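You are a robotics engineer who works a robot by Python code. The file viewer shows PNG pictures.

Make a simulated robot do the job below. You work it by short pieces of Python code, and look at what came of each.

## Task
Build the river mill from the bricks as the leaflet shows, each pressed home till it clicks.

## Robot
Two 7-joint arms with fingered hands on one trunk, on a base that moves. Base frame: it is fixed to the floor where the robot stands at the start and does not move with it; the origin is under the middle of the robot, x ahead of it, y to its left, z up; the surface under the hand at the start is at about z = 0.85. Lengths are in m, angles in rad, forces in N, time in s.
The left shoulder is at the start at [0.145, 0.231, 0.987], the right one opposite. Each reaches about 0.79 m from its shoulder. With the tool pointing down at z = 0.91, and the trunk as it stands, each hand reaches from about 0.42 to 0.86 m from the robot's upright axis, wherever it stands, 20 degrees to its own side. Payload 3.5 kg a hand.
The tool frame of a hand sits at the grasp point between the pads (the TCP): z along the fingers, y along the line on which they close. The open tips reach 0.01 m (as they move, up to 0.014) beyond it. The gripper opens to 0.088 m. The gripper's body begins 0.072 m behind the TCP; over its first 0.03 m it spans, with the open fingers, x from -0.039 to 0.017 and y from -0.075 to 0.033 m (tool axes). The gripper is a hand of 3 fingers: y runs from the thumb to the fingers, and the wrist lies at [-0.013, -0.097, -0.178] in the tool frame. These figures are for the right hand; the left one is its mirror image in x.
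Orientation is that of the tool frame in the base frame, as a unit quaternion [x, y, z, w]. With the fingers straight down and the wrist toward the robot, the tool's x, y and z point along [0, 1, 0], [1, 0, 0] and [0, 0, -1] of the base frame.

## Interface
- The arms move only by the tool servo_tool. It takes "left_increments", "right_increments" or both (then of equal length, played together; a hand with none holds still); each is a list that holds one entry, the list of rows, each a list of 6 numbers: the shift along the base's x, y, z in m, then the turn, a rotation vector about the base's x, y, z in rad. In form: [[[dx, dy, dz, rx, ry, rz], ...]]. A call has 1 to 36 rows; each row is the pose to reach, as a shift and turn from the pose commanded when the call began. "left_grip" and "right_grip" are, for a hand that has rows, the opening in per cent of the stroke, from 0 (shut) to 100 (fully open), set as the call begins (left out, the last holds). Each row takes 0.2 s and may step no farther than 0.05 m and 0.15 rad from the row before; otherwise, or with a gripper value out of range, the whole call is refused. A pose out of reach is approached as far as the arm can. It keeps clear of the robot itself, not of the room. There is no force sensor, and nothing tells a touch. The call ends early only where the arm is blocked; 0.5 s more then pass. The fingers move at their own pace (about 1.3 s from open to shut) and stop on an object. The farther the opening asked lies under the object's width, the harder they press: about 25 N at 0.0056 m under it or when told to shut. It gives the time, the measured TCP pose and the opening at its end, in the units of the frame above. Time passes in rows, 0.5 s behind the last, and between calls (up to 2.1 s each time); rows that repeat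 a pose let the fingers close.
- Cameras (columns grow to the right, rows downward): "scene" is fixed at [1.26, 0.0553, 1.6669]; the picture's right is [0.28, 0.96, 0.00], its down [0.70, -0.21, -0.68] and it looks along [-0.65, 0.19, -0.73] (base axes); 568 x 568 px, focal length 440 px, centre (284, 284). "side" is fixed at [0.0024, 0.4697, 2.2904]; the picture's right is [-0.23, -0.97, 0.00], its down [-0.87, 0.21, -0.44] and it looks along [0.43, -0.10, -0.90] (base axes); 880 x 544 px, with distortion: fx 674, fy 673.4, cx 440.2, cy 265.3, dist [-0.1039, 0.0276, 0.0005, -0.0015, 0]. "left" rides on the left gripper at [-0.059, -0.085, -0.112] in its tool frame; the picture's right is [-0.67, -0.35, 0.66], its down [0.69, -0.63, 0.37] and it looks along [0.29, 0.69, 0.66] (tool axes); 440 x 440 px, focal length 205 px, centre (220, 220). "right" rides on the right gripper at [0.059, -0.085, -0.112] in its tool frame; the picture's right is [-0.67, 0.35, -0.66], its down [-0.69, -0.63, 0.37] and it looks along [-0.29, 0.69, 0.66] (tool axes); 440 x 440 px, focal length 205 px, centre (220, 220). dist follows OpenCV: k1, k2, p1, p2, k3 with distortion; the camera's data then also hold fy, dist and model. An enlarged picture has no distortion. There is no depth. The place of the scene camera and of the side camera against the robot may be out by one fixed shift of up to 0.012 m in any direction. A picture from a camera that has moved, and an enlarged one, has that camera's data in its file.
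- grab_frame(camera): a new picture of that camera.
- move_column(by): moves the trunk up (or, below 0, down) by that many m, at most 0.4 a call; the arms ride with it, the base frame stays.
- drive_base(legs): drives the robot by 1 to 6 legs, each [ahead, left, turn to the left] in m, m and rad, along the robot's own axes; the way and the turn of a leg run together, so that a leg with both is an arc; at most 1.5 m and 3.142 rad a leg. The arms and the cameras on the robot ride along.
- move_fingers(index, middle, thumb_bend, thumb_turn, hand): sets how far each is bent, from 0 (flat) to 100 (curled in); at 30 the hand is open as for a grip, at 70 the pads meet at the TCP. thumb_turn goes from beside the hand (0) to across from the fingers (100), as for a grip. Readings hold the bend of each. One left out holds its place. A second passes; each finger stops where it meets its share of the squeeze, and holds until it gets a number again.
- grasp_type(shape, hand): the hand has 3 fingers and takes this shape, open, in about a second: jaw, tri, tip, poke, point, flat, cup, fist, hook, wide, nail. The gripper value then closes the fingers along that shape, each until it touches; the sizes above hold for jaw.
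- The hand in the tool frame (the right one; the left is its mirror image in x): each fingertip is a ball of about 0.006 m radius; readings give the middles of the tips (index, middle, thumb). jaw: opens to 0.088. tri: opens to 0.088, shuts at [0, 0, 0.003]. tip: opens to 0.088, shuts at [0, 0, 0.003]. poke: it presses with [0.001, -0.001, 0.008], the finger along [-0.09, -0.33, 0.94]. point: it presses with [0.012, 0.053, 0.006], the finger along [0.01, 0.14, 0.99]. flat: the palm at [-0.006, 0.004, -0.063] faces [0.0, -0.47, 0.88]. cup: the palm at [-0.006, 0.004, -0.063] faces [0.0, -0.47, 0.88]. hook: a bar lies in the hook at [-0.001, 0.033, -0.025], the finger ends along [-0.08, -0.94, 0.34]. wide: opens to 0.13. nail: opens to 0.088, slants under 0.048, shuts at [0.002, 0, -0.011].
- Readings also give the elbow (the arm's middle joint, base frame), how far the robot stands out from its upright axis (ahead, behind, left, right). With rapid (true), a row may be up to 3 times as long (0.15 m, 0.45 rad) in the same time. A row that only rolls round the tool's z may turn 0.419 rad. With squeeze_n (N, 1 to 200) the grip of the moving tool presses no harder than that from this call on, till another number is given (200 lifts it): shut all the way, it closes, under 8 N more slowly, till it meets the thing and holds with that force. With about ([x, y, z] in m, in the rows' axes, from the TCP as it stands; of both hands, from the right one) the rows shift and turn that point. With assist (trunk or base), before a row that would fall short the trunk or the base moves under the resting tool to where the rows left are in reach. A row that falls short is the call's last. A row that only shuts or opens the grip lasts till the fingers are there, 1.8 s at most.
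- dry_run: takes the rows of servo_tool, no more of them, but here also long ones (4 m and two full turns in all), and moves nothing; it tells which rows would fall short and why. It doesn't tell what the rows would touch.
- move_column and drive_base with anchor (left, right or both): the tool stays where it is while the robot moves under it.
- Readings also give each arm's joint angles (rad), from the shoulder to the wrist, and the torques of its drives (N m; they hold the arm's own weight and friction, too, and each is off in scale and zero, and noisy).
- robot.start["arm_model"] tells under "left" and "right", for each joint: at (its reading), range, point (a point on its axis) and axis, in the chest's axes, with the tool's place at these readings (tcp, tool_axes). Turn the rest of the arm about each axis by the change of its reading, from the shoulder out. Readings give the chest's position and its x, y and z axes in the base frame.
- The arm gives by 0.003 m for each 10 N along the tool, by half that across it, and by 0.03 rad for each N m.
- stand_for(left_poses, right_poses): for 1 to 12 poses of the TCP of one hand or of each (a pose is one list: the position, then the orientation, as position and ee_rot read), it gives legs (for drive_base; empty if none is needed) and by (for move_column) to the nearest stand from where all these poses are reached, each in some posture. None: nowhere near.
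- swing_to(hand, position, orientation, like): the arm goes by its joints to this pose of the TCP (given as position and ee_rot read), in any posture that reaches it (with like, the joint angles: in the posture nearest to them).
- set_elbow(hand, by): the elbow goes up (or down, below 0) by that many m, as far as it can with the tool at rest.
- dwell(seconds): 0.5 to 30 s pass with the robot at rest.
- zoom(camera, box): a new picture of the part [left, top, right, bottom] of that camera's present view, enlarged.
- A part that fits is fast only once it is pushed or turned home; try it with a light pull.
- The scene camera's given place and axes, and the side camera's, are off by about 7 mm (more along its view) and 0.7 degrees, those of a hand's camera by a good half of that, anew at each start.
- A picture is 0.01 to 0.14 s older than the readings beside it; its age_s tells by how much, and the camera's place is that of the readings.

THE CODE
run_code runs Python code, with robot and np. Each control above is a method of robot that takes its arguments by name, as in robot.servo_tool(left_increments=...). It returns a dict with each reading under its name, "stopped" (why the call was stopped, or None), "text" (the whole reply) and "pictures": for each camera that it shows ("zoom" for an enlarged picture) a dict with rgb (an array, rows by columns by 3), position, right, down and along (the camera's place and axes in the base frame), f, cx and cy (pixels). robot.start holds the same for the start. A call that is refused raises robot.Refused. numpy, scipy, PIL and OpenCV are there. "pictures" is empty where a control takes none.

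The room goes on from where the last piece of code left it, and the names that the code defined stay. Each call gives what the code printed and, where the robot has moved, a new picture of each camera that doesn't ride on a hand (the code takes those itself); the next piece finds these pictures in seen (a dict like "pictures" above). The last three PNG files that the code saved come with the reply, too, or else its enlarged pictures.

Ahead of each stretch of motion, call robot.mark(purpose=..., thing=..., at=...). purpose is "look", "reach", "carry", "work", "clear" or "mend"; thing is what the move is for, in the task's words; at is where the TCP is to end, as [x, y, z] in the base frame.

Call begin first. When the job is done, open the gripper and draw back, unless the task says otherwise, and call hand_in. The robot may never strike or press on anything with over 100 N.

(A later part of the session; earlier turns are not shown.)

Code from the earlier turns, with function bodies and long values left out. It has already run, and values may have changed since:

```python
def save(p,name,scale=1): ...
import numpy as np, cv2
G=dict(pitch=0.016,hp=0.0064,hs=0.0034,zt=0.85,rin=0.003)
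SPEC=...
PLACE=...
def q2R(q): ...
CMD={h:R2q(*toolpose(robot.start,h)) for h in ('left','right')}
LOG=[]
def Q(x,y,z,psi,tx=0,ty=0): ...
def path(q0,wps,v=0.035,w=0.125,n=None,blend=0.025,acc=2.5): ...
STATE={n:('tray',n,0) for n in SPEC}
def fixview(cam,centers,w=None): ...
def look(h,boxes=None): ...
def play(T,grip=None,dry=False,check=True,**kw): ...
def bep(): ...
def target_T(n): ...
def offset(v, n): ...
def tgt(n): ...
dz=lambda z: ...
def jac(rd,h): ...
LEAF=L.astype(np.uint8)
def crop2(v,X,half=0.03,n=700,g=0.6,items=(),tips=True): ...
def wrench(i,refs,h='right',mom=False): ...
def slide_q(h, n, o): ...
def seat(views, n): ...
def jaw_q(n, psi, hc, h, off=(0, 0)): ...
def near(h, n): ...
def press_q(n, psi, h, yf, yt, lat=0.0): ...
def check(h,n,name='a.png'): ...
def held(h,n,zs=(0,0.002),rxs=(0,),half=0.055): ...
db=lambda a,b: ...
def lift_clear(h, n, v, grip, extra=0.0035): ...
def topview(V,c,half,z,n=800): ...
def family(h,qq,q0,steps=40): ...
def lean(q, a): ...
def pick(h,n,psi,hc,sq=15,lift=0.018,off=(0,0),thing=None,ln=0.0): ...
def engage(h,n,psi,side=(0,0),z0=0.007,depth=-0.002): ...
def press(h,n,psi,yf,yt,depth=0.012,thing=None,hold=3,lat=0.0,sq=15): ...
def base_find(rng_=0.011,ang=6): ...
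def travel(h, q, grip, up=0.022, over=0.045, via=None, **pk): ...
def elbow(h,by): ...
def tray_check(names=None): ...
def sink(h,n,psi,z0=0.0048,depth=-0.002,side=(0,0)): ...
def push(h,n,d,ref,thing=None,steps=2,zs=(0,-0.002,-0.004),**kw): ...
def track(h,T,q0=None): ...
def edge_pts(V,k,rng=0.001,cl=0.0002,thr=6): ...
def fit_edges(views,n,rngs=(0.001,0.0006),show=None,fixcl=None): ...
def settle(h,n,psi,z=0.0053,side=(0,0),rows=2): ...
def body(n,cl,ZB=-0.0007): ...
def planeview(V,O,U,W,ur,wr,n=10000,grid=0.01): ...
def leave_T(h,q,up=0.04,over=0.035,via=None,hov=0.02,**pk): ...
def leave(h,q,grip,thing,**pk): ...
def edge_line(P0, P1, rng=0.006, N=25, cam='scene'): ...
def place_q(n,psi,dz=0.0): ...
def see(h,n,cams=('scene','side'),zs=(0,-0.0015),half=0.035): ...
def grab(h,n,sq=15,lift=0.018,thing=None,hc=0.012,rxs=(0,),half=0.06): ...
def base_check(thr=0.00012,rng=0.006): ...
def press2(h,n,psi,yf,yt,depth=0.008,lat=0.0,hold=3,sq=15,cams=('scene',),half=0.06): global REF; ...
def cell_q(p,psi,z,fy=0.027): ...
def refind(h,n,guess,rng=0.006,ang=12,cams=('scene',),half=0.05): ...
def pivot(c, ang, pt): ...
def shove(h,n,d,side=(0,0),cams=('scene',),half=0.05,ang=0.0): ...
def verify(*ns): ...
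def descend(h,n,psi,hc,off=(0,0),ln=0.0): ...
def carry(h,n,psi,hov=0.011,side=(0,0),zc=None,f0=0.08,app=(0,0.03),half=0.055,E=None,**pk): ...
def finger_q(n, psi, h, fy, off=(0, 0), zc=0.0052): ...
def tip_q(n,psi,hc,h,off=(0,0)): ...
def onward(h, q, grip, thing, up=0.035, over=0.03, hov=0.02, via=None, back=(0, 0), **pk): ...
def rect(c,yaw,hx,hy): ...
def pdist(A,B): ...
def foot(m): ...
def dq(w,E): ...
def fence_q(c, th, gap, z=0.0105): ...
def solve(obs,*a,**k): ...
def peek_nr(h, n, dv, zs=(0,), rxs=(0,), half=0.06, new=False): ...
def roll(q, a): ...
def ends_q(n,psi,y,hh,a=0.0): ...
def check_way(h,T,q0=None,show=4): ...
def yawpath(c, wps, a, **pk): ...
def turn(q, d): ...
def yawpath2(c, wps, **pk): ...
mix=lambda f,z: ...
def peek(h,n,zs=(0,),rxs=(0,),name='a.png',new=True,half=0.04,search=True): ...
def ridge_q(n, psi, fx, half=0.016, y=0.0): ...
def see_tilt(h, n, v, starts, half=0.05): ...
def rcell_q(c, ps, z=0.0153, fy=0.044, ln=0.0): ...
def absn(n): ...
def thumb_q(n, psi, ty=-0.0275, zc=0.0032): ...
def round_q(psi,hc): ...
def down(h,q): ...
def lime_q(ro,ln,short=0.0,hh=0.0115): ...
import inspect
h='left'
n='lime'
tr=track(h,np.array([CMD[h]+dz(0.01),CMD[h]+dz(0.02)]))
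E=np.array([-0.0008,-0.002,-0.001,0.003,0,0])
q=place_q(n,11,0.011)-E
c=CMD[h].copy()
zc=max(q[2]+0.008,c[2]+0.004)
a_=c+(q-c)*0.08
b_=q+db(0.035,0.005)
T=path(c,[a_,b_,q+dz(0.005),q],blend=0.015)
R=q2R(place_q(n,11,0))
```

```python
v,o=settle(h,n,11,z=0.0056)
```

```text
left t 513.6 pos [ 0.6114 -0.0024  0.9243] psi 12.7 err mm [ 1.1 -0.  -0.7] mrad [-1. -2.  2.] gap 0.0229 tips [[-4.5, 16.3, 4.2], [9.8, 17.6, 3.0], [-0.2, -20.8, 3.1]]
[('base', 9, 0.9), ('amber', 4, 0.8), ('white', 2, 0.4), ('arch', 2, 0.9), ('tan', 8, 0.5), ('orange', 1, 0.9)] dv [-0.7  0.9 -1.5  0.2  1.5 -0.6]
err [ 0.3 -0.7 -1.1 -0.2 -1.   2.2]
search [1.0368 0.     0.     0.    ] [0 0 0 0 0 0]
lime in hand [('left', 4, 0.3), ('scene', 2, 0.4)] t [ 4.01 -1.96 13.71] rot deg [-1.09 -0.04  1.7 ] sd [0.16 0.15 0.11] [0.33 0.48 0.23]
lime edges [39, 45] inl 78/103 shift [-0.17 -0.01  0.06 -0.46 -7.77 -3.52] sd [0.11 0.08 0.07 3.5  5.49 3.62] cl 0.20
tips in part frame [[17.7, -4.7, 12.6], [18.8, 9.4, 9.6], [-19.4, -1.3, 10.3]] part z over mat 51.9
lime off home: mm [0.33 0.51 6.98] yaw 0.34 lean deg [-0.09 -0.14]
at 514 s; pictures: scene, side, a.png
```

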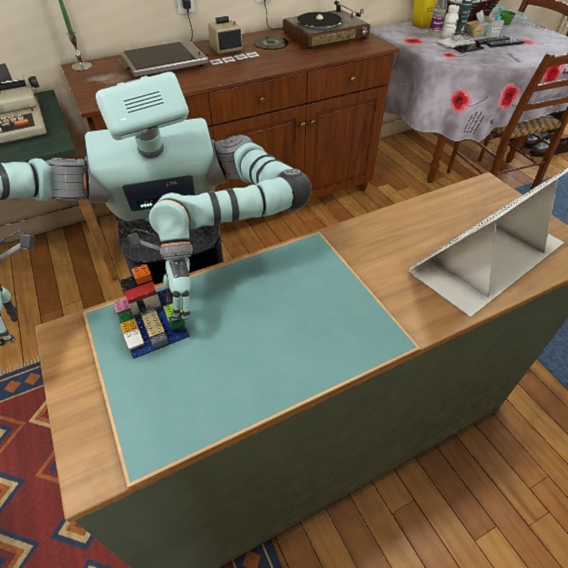

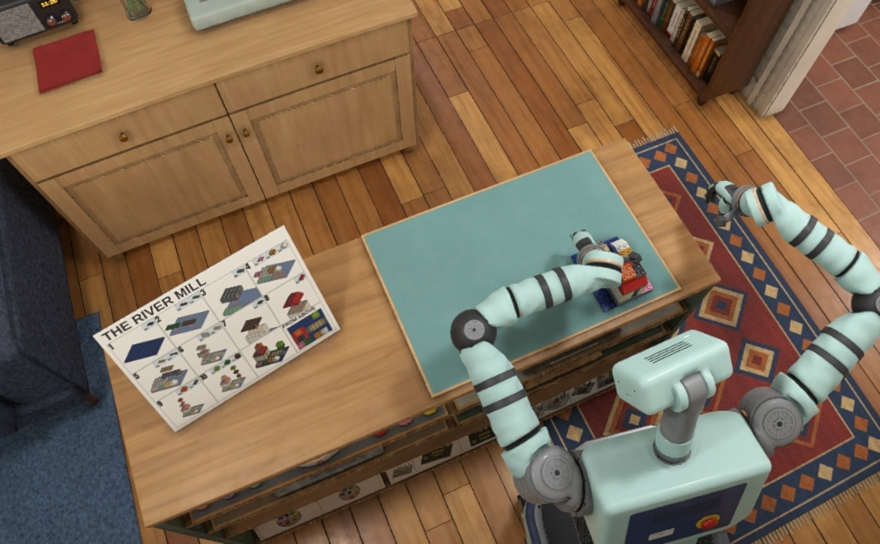

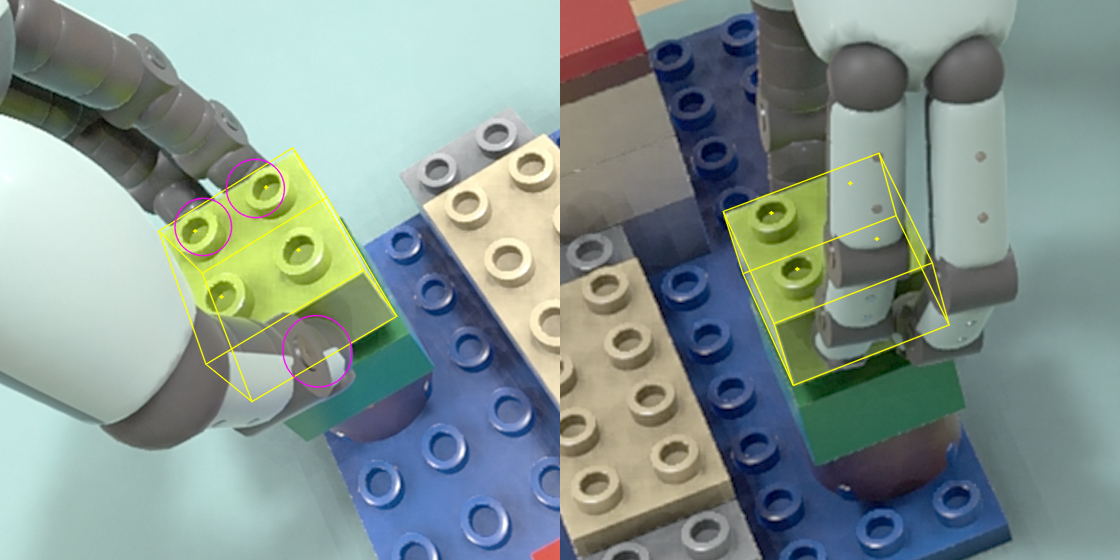

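```python
REF=len(LOG)-1; v,o=sink(h,n,11,z0=0.0048,depth=-0.0015)
```

```text
left t 514.6 pos [ 0.6101 -0.0029  0.9205] psi 12.2 err mm [-0.  0.  4.] mrad [-2. -6. -1.] gap 0.0232 tips [[-4.5, 16.3, 4.2], [9.8, 17.6, 3.0], [-0.2, -20.8, 3.1]]
force [ -3.4   1.8 -10.8]
base moved mm [ 0.02 -0.03] deg 0.00 n 51 res 0.4 same
[('base', 9, 0.5), ('amber', 4, 0.8), ('white', 2, 0.7), ('arch', 2, 0.6), ('tan', 8, 0.7)] dv [-1.4  1.2 -1.   1.3 -0.1  1.3]
err [-0.6 -0.3  3.6  0.7 -6.2 -0.6]
search [7.316e-01 6.000e-04 3.000e-04 0.000e+00] [0 0 0 0 0 0]
lime in hand [('left', 4, 0.6), ('scene', 2, 1.2)] t [ 3.7  -1.92 12.97] rot deg [-0.98 -0.76  1.66] sd [0.16 0.16 0.11] [0.33 0.48 0.24]
lime edges [39, 43] inl 79/101 shift [ -0.21   0.07   0.06  -2.98 -10.56  -0.54] sd [0.13 0.08 0.09 3.72 7.32 3.41] cl 0.20
tips in part frame [[17.7, -4.7, 11.7], [18.7, 9.4, 8.9], [-19.5, -1.3, 9.5]] part z over mat 48.9
lime off home: mm [-0.61  0.46  4.01] yaw -0.27 lean deg [-0.43  0.86]
at 515 s; pictures: scene, side, a.png
```

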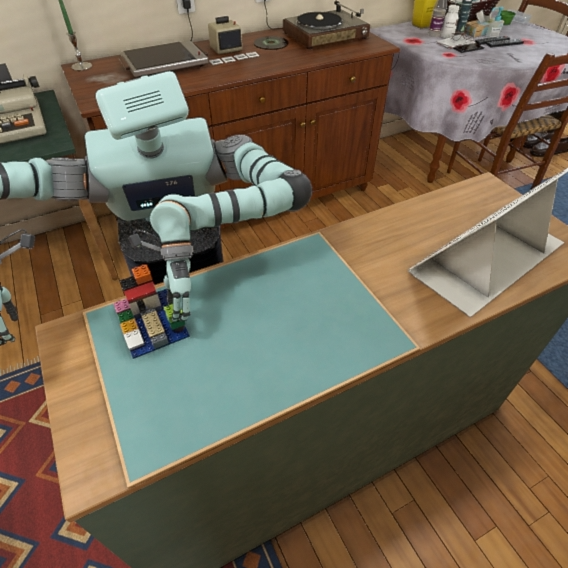

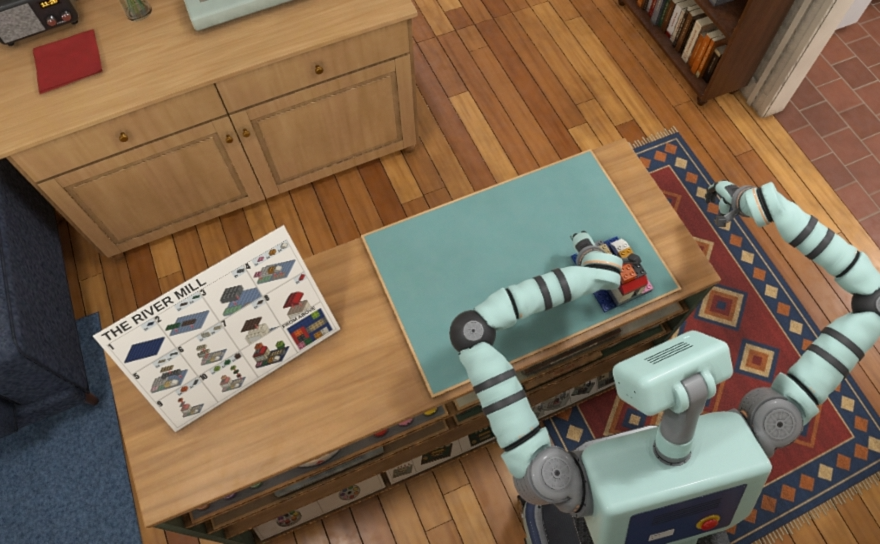

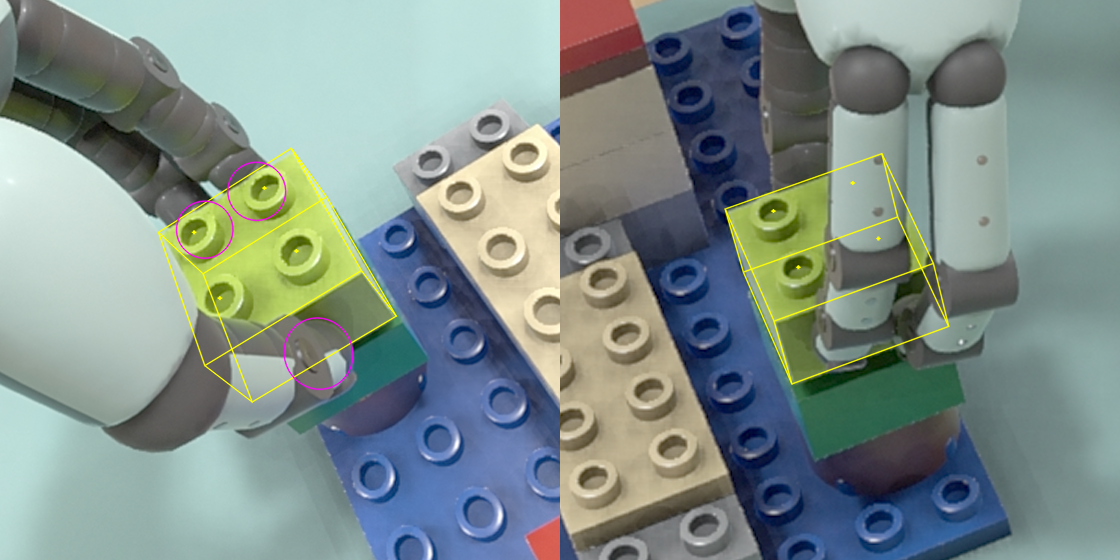

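```python
print(type(LOG[-1]), LOG[-1].keys() if isinstance(LOG[-1],dict) else len(LOG[-1]))
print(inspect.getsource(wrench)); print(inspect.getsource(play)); print(G)
c=target_T(n)[0]; V=fixview('scene',[c]); v2=look(h)
save(np.hstack([crop2(v2,c+[0,0,0.0],0.035,700,items=[]),crop2(V,c+[0,0,0.0],0.035,700,items=[])]),'a.png')
```

```text
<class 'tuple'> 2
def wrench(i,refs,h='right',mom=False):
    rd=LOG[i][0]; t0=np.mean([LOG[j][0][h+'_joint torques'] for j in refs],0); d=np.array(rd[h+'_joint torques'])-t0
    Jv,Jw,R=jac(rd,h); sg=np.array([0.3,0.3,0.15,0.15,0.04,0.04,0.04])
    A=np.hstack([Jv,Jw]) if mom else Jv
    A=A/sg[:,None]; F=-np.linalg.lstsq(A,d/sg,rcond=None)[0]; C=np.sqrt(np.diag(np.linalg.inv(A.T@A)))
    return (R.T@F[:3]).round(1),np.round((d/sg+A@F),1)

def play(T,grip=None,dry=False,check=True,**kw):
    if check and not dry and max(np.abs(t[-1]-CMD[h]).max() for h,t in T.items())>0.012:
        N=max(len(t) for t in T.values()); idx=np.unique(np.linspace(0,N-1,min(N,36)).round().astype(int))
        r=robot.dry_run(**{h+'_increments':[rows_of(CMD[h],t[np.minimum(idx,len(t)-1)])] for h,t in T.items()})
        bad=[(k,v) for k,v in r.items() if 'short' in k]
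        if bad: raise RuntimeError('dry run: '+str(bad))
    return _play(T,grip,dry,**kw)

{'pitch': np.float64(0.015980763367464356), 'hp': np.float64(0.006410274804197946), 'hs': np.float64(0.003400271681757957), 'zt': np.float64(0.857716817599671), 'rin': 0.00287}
at 515 s; pictures: a.png
```

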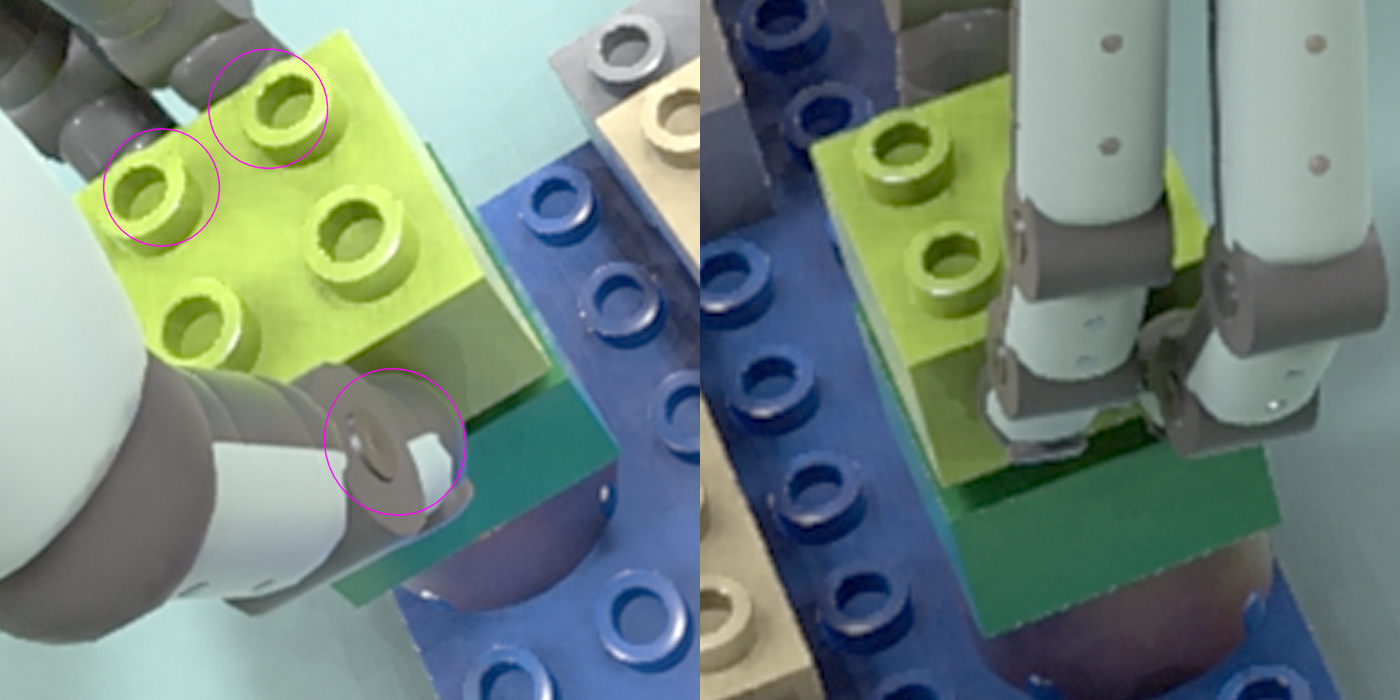

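```python
for i in range(len(LOG)-22,len(LOG)):
    rd=LOG[i][0]; cm=LOG[i][1]
    try: print(i,rd.get('t',rd.get('time')),np.round(rd['left_position'],4) if 'left_position' in rd else None, np.round(cm['left'][:3],4))
    except Exception as e: print(i,e,list(rd.keys())[:20]); break
c=target_T(n)[0]
save(np.hstack([crop2(v,c+[0,0,0.0],0.035,700,items=[STATE[n],STATE['green']]),crop2(V,c+[0,0,0.0],0.035,700,items=[STATE[n],STATE['green']])]),'a.png')
```

```text
264 483.6 [ 0.5213 -0.0546  0.9708] [ 0.5221 -0.0528  0.9681]
265 484.3 [ 0.52   -0.0551  0.9674] [ 0.5221 -0.0528  0.9616]
266 484.9 [ 0.521  -0.0542  0.9668] [ 0.5225 -0.0527  0.96  ]
267 489.4 [0.6543 0.1942 0.9272] [0.655 0.195 0.927]
268 490.1 [0.6544 0.194  0.927 ] [0.655 0.195 0.927]
269 491.4 [0.6541 0.1942 0.927 ] [0.655 0.195 0.927]
270 492.3 [0.6536 0.1943 0.9266] [0.655 0.195 0.927]
271 495.5 [0.6755 0.0971 0.8967] [0.6748 0.0975 0.8957]
272 496.5 [0.6756 0.0967 0.871 ] [0.676  0.0982 0.8732]
273 497.6 [0.6756 0.0969 0.8711] [0.676  0.0982 0.8732]
274 498.7 [0.6756 0.0949 0.8925] [0.676  0.0982 0.8932]
275 500.9 [ 0.6111 -0.0042  0.9093] [ 0.6104 -0.0037  0.9089]
276 502.3 [ 0.609  -0.005   0.9023] [ 0.6097 -0.003   0.9032]
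277 503.5 [ 0.6087 -0.0053  0.8982] [ 0.6099 -0.0026  0.8966]
278 504.2 [ 0.6094 -0.0055  0.8954] [ 0.6099 -0.0026  0.8901]
279 507.0 [0.8168 0.0156 0.8924] [0.8169 0.0166 0.8939]
280 508.1 [0.8175 0.0169 0.8712] [0.8171 0.0162 0.8727]
281 509.6 [0.8175 0.0168 0.8712] [0.8171 0.0162 0.8727]
282 510.5 [0.8195 0.015  0.8923] [0.8171 0.0162 0.8927]
283 513.0 [ 0.6123 -0.0031  0.9259] [ 0.6115 -0.0016  0.9287]
284 513.6 [ 0.6114 -0.0024  0.9243] [ 0.6103 -0.0024  0.925 ]
285 514.6 [ 0.6101 -0.0029  0.9205] [ 0.6101 -0.0029  0.9165]
at 515 s; pictures: a.png
```

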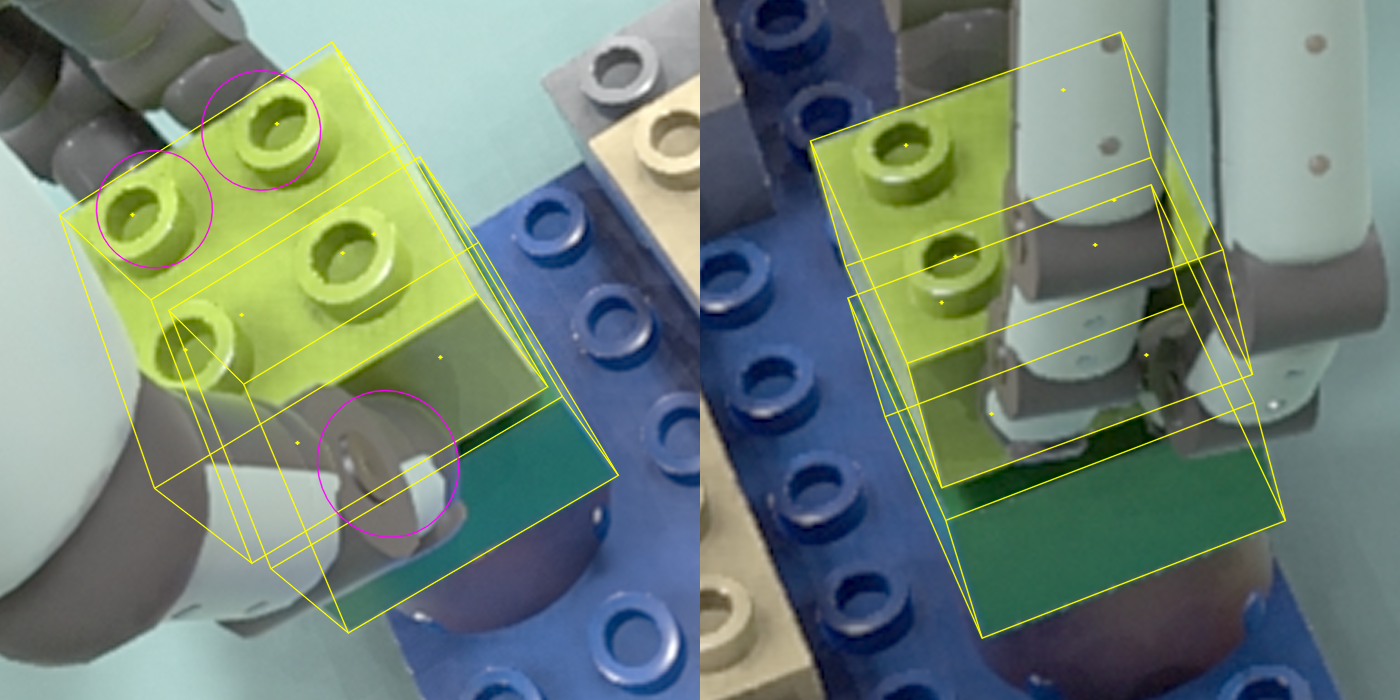

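```python
c=CMD[h].copy(); s=db(0.0008,-0.0005); print(s)
play({h:np.array([c+dz(0.003)+0.6*s,c+dz(0.0037)+s,c+dz(0.002)+s,c+dz(0.0005)+s])})
print('force',wrench(len(LOG)-1,[REF],h)[0]); base_check(); v=peek(h,n,zs=(0,-0.002),new=False,half=0.04); o=offset(v,n)
```

```text
[ 0.00088239 -0.00033374  0.          0.          0.          0.        ]
left t 515.7 pos [ 0.6118 -0.0039  0.9188] psi 12.2 err mm [ 0.8 -0.7  1.8] mrad [ 0. -2. -2.] gap 0.0232 tips [[-4.5, 16.3, 4.2], [9.8, 17.6, 3.0], [-0.2, -20.8, 3.1]]
force [-1.4  0.5 -6.8]
base moved mm [-0.17  0.04] deg 0.09 n 52 res 0.3 NEW
[('base', 10, 1.0), ('amber', 4, 1.0), ('white', 2, 0.6), ('arch', 2, 1.2), ('tan', 8, 0.6), ('orange', 1, 1.2)] dv [-0.6  1.2  0.3 -0.2  1.   0.2]
err [-0.5 -0.6  2.2 -0.1 -2.6 -0.5]
search [ 9.914e-01  0.000e+00 -3.000e-04  0.000e+00] [0 0 0 0 0 0]
lime in hand [('left', 4, 0.4), ('scene', 2, 0.2)] t [ 3.98 -2.11 12.98] rot deg [-1.05  0.45  1.32] sd [0.16 0.15 0.11] [0.33 0.48 0.23]
lime edges [35, 44] inl 80/98 shift [ 0.06  0.02 -0.05 -1.56  2.92 -0.66] sd [0.09 0.08 0.07 3.46 4.61 2.69] cl 0.20
tips in part frame [[17.9, -5.0, 12.0], [19.0, 9.0, 8.7], [-19.3, -1.4, 9.6]] part z over mat 47.9
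lime off home: mm [0.13 0.05 3.03] yaw 0.07 lean deg [-0.07 -1.09]
at 516 s; pictures: scene, side, a.png
```

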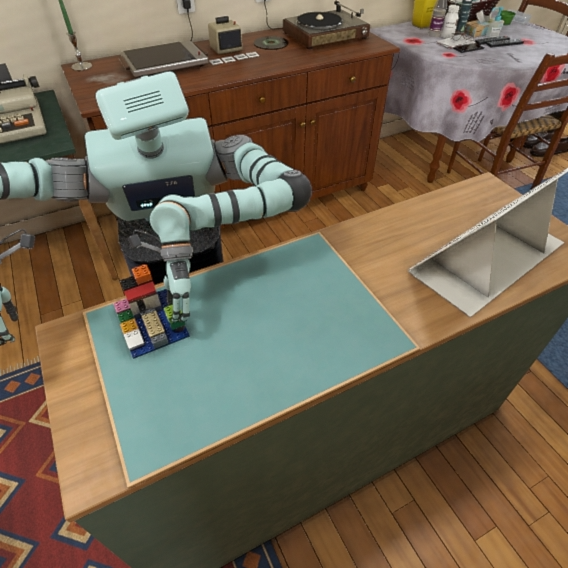

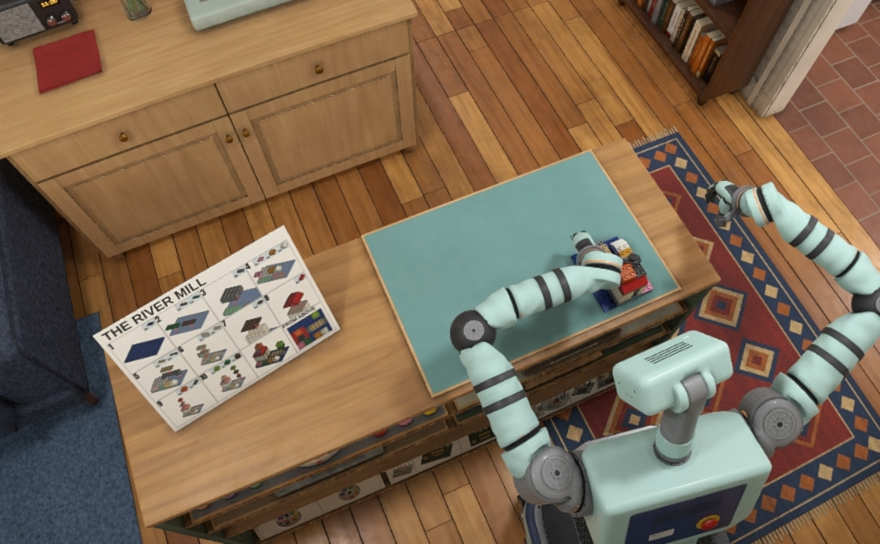

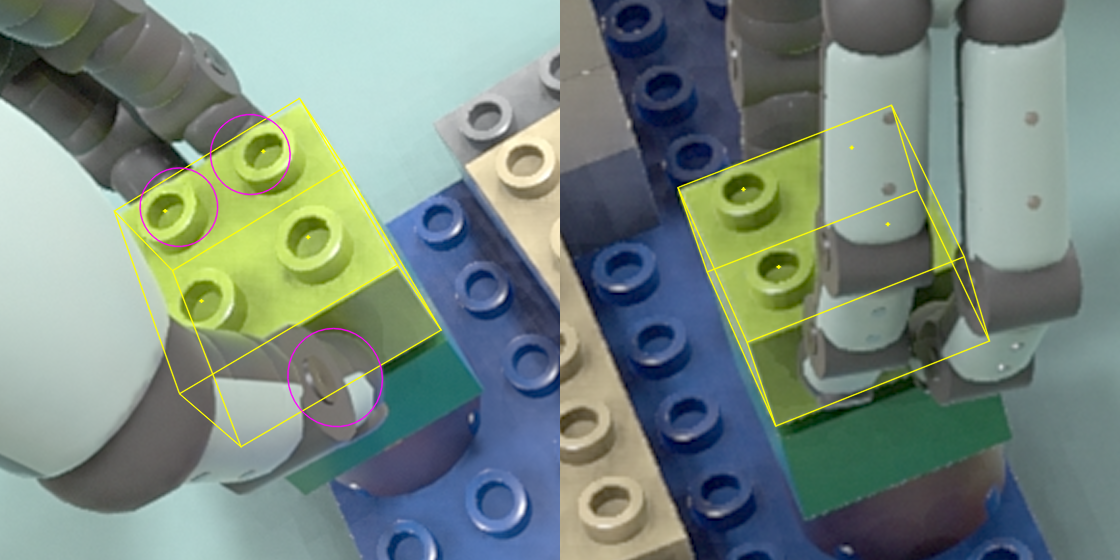

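```python
v,o=push(h,n,0.007,REF,'lime brick')
```

```text
left t 516.3 pos [ 0.6113 -0.004   0.9159] psi 12.2 err mm [ 0.3 -0.8  5.9] mrad [-1. -7. -1.] gap 0.0232 tips [[-4.5, 16.3, 4.2], [9.8, 17.6, 3.0], [-0.2, -20.8, 3.1]]
force [ -4.6   2.2 -14.9]
base moved mm [-0.   -0.01] deg -0.01 n 51 res 0.3 same
[('base', 8, 0.7), ('amber', 4, 0.8), ('white', 2, 0.4), ('arch', 2, 1.3), ('tan', 8, 0.6), ('orange', 1, 0.8)] dv [ 0.2 -1.  -0.2 -0.5  3.2 -0.3]
err [-0.6 -0.4  5.5 -1.1 -5.6 -0.9]
search [7.861e-01 3.000e-04 0.000e+00 0.000e+00] [0 0 0 0 0 0]
lime in hand [('left', 4, 0.6), ('scene', 2, 0.2)] t [ 3.55 -2.09 12.43] rot deg [-0.7  -0.32  1.24] sd [0.16 0.15 0.11] [0.33 0.47 0.23]
lime edges [43, 48] inl 92/110 shift [ 0.12  0.02 -0.12 -2.06  6.05 -0.36] sd [0.08 0.09 0.07 3.58 4.5  2.63] cl 0.20
tips in part frame [[17.8, -4.9, 11.3], [19.0, 9.1, 8.2], [-19.3, -1.4, 8.8]] part z over mat 44.8
lime off home: mm [ 0.09  0.06 -0.03] yaw 0.00 lean deg [ 0.08 -0.41]
at 516 s; pictures: scene, side, a.png
```

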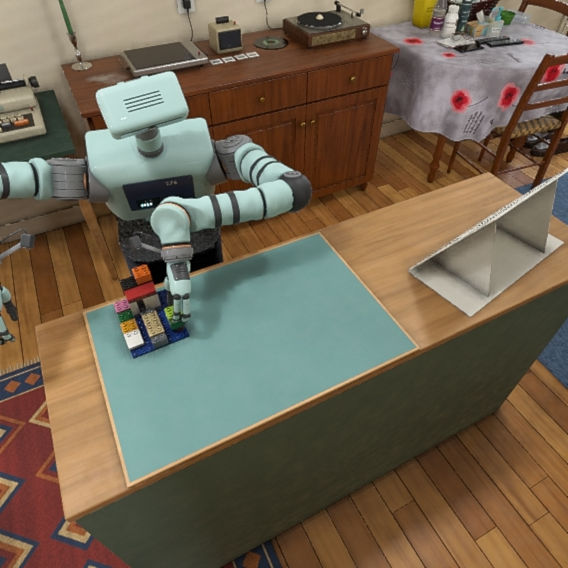

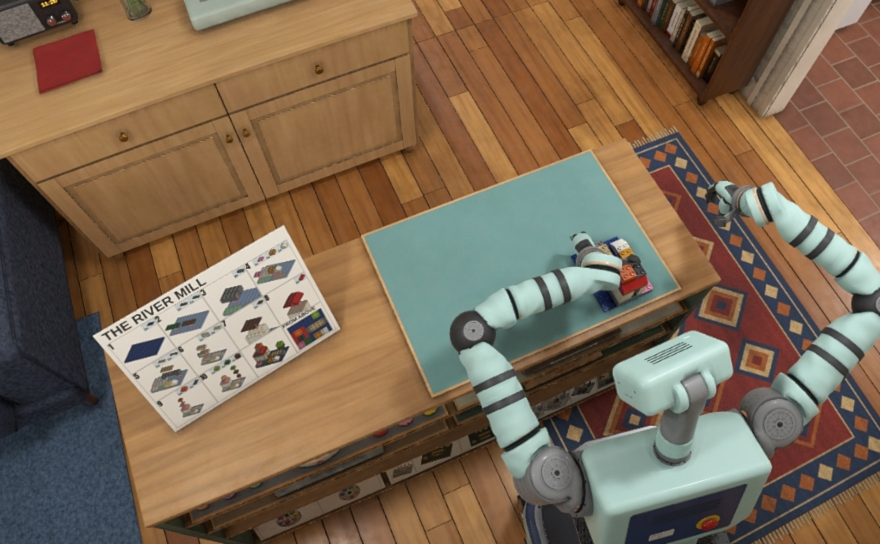

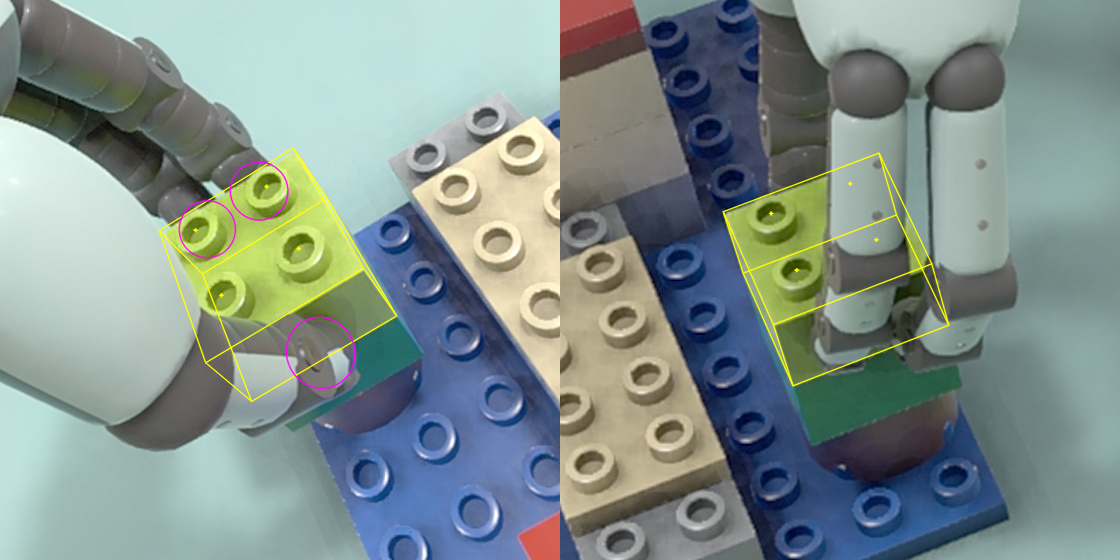

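```python
kk=STATE[n]; c=target_T(n)[0]; V=fixview('scene',[c]); seat([v,V],n); STATE[n]=kk
save(np.hstack([crop2(v,c+[0,0,0.0],0.035,700,items=[],tips=False),crop2(V,c+[0,0,0.0],0.035,700,items=[])]),'a.png')
qe=Q(0.60,0.28,0.98,10); print(qe); 
c0=CMD[h].copy(); T=path(c0,[c0+dz(0.04),qe],blend=0.015); print(T.round(3)); check_way(h,T);
```

```text
lime seat: z -0.09 +- 0.06 lean [0.18 0.36] res [0.1 0.3 1.  0.1 0.8 0.1]
[0.6        0.28       0.98       0.         0.         0.17453293]
[[ 0.611 -0.003  0.919 -0.279 -0.119  0.214]
 [ 0.611 -0.003  0.942 -0.278 -0.119  0.214]
 [ 0.61   0.022  0.953 -0.254 -0.108  0.211]
 [ 0.609  0.055  0.956 -0.221 -0.094  0.206]
 [ 0.607  0.088  0.96  -0.189 -0.08   0.201]
 [ 0.606  0.121  0.963 -0.156 -0.067  0.197]
 [ 0.605  0.154  0.967 -0.124 -0.053  0.192]
 [ 0.604  0.187  0.97  -0.091 -0.039  0.188]
 [ 0.602  0.22   0.974 -0.059 -0.025  0.183]
 [ 0.601  0.254  0.977 -0.026 -0.011  0.178]
 [ 0.6    0.273  0.979 -0.007 -0.003  0.175]
 [ 0.6    0.28   0.98   0.    -0.     0.175]]
rows 12 elbow min 1.051 margin (np.float64(0.62), np.int64(4))
   0 [ 0.61 -0.    0.92 -0.28 -0.12  0.21] [ 2.03  0.83 -1.23  1.8   1.6  -1.75  2.3 ] [0.43 0.31 1.05]
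   4 [ 0.61  0.09  0.96 -0.19 -0.08  0.2 ] [ 2.05  1.07 -1.17  1.86  1.79 -1.81  2.1 ] [0.39 0.38 1.07]
   8 [ 0.6   0.22  0.97 -0.06 -0.02  0.18] [ 1.98  1.37 -1.11  1.88  1.91 -1.82  1.75] [0.34 0.45 1.07]
   11 [ 0.6   0.28  0.98  0.   -0.    0.17] [ 1.94  1.48 -1.08  1.84  1.94 -1.82  1.57] [0.31 0.47 1.07]
at 516 s; pictures: a.png
```

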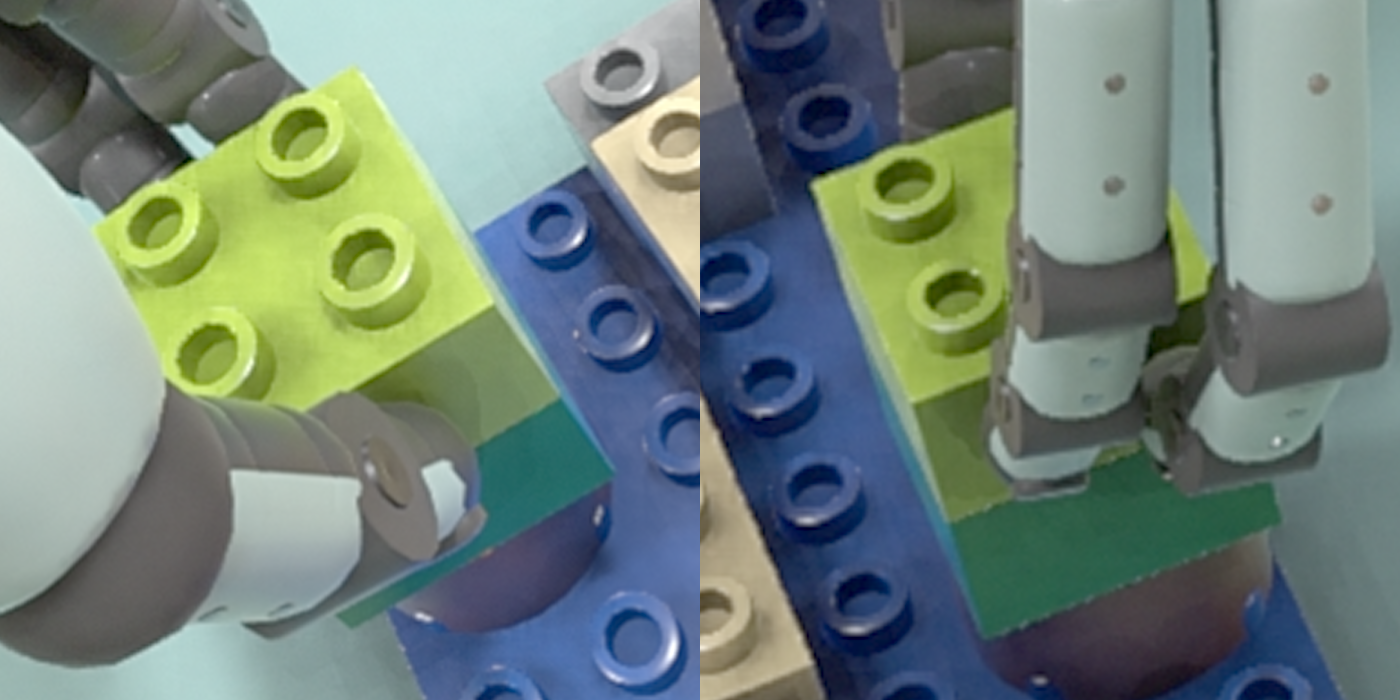

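```python
c0=CMD[h].copy(); T=path(c0,[c0+dz(0.055),qe],blend=0.015)
T=np.vstack([c0+dz(0.001),c0+dz(0.005),T[np.argmax(T[:,2]>c0[2]+0.011):]]); print(T[:5].round(3))
robot.mark(purpose='clear',thing='river mill',at=[float(x) for x in qe[:3]])
play({h:T},{h:58})
STATE['lime']=('on','lime',bep()); verify('lime','orange','black','tan','white','amber')
```

```text
[[ 0.611 -0.003  0.911 -0.279 -0.119  0.214]
 [ 0.611 -0.003  0.915 -0.279 -0.119  0.214]
 [ 0.611 -0.003  0.94  -0.279 -0.119  0.214]
 [ 0.611  0.004  0.965 -0.272 -0.116  0.213]
 [ 0.61   0.035  0.967 -0.241 -0.103  0.209]]
left t 520.1 pos [0.5989 0.2792 0.9786] psi 10.2 err mm [-1.1 -0.8 -1.4] mrad [3. 0. 4.] gap 0.0521 tips [[-4.6, 31.5, 4.3], [9.6, 31.6, 3.4], [-0.6, -31.7, 3.3]]
base moved mm [ 0.1  -0.04] deg -0.08 n 59 res 0.4 NEW
lime seat: z -0.01 +- 0.06 lean [0.17 0.35] res [0.5 0.8 0.4 0.1 0.5 0.1 0.6 0.6]
orange seat: z -0.14 +- 0.06 lean [ 0.36 -0.56] res [0.5 0.8 0.4 0.8 0.6 0.2 0.9 0.2]
black seat: z 0.09 +- 0.13 lean [ 0.65 -0.3 ] res [0.3 0.1 0.6 0.2]
tan seat: z -0.01 +- 0.04 lean [ 0.2  -0.07] res [1.1 0.6 0.6 0.5 0.9 0.7 0.4 0.7 0.5 0.9 0.9 0.9 0.9 0.8 0.8 0.6]
white seat: z 0.07 +- 0.08 lean [-0.1   0.13] res [0.2 0.3 0.1 0. ]
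amber seat: z 0.11 +- 0.06 lean [0.07 0.21] res [0.6 0.9 0.7 0.5 0.9 0.7 0.9 0.7]
at 520 s; pictures: scene, side, 3406_zoom.png, 3407_zoom.png, 3408_zoom.png
```

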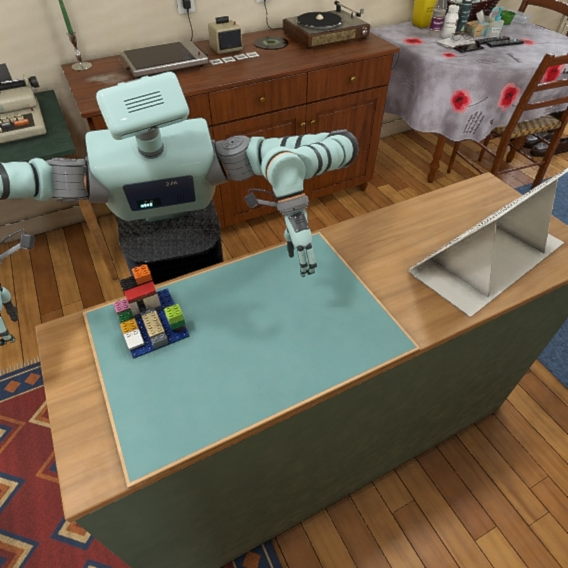

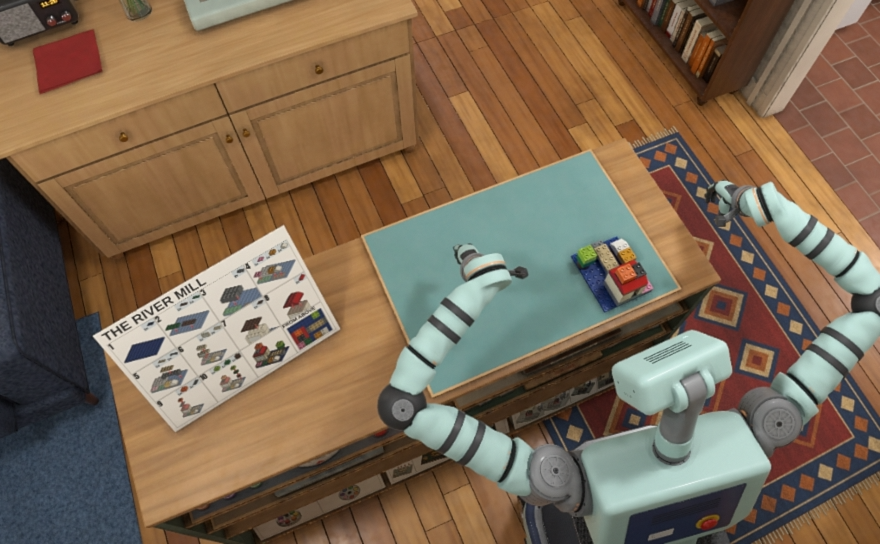

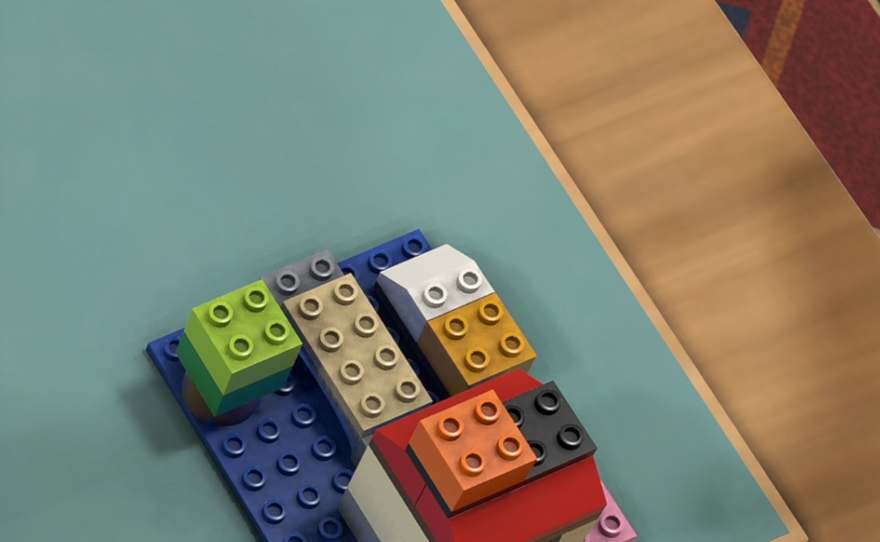

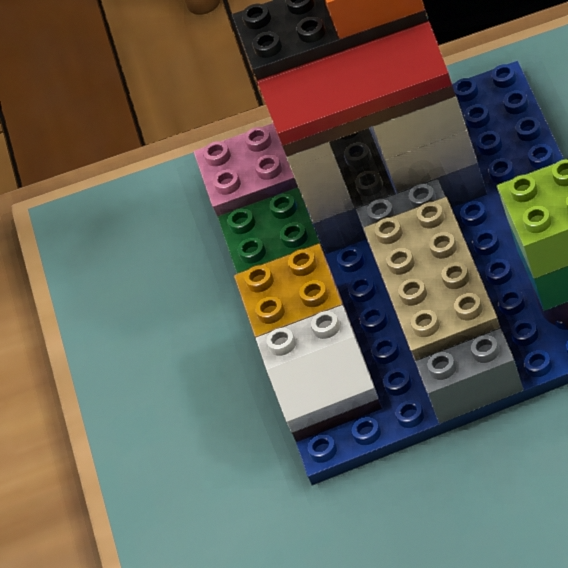

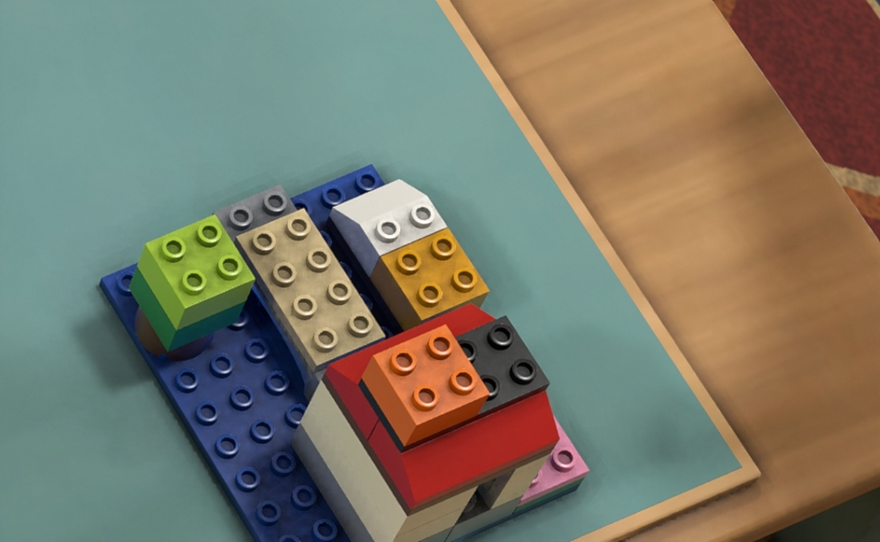

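```python
from PIL import Image
print(type(LEAF), getattr(LEAF,'shape',None))
a=robot.zoom(camera='scene',box=[100,255,205,360])['pictures']['zoom']['rgb']
b=robot.zoom(camera='side',box=[540,225,690,318])['pictures']['zoom']['rgb']
def gam(x,g=0.7): return (255*(x/255.)**g).astype(np.uint8)
a=cv2.resize(gam(a),(800,800),interpolation=cv2.INTER_CUBIC); b=cv2.resize(gam(b),(int(880*800/544),800),interpolation=cv2.INTER_CUBIC)
save(np.hstack([a,b[:,200:1100]]),'a.png')
L=np.asarray(LEAF); print(L.shape); s=1800/L.shape[1]; save(cv2.resize(L.astype(np.uint8),None,fx=s,fy=s,interpolation=cv2.INTER_AREA),'b.png'); print(PLACE); print(SPEC)
```

```text
<class 'numpy.ndarray'> (1600, 2400, 3)
(1600, 2400, 3)
{'gplate': (-3, -3, 0, 0), 'bplate': (2, -3, 0, 0), 'gray1': (-3, -1, 0, 0), 'gray2': (-3, 1, 0, 0), 'pink': (-4, -3, 1, 0), 'amber': (1, -3, 1, 0), 'white': (3, -3, 1, 1.5707963267948966), 'arch': (2, 0, 0, 0), 'tan': (2, 0, 3, 0), 'window': (-3, -1.5, 3, 0), 'cream1': (-3, 1, 3, 0), 'cream2': (-3, 1, 6, 0), 'big': (-3, 0, 9, 0), 'red1': (-4, 0, 10, -1.5707963267948966), 'red2': (-2, 0, 10, 1.5707963267948966), 'black': (-3, 0, 13, 1.5707963267948966), 'orange': (-3, 1, 14, 0), 'round': (3, 3, 0, 0), 'green': (3, 3, 3, 0), 'lime': (3, 3, 6, 0)}
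{'base': (10, 8, 1, 'box'), 'gplate': (4, 2, 1, 'box'), 'bplate': (4, 2, 1, 'box'), 'gray1': (4, 2, 3, 'box'), 'gray2': (4, 2, 3, 'box'), 'pink': (2, 2, 1, 'box'), 'amber': (2, 2, 3, 'box'), 'white': (2, 2, 3, 'slope'), 'arch': (6, 2, 3, 'arch'), 'tan': (4, 2, 1, 'box'), 'window': (4, 1, 6, 'box'), 'cream1': (4, 2, 3, 'box'), 'cream2': (4, 2, 3, 'box'), 'big': (4, 4, 1, 'box'), 'red1': (4, 2, 3, 'slope'), 'red2': (4, 2, 3, 'slope'), 'black': (4, 2, 1, 'box'), 'orange': (2, 2, 3, 'box'), 'lime': (2, 2, 3, 'box'), 'green': (2, 2, 3, 'box'), 'round': (2, 2, 3, 'round')}
at 520 s; pictures: a.png, b.png
```

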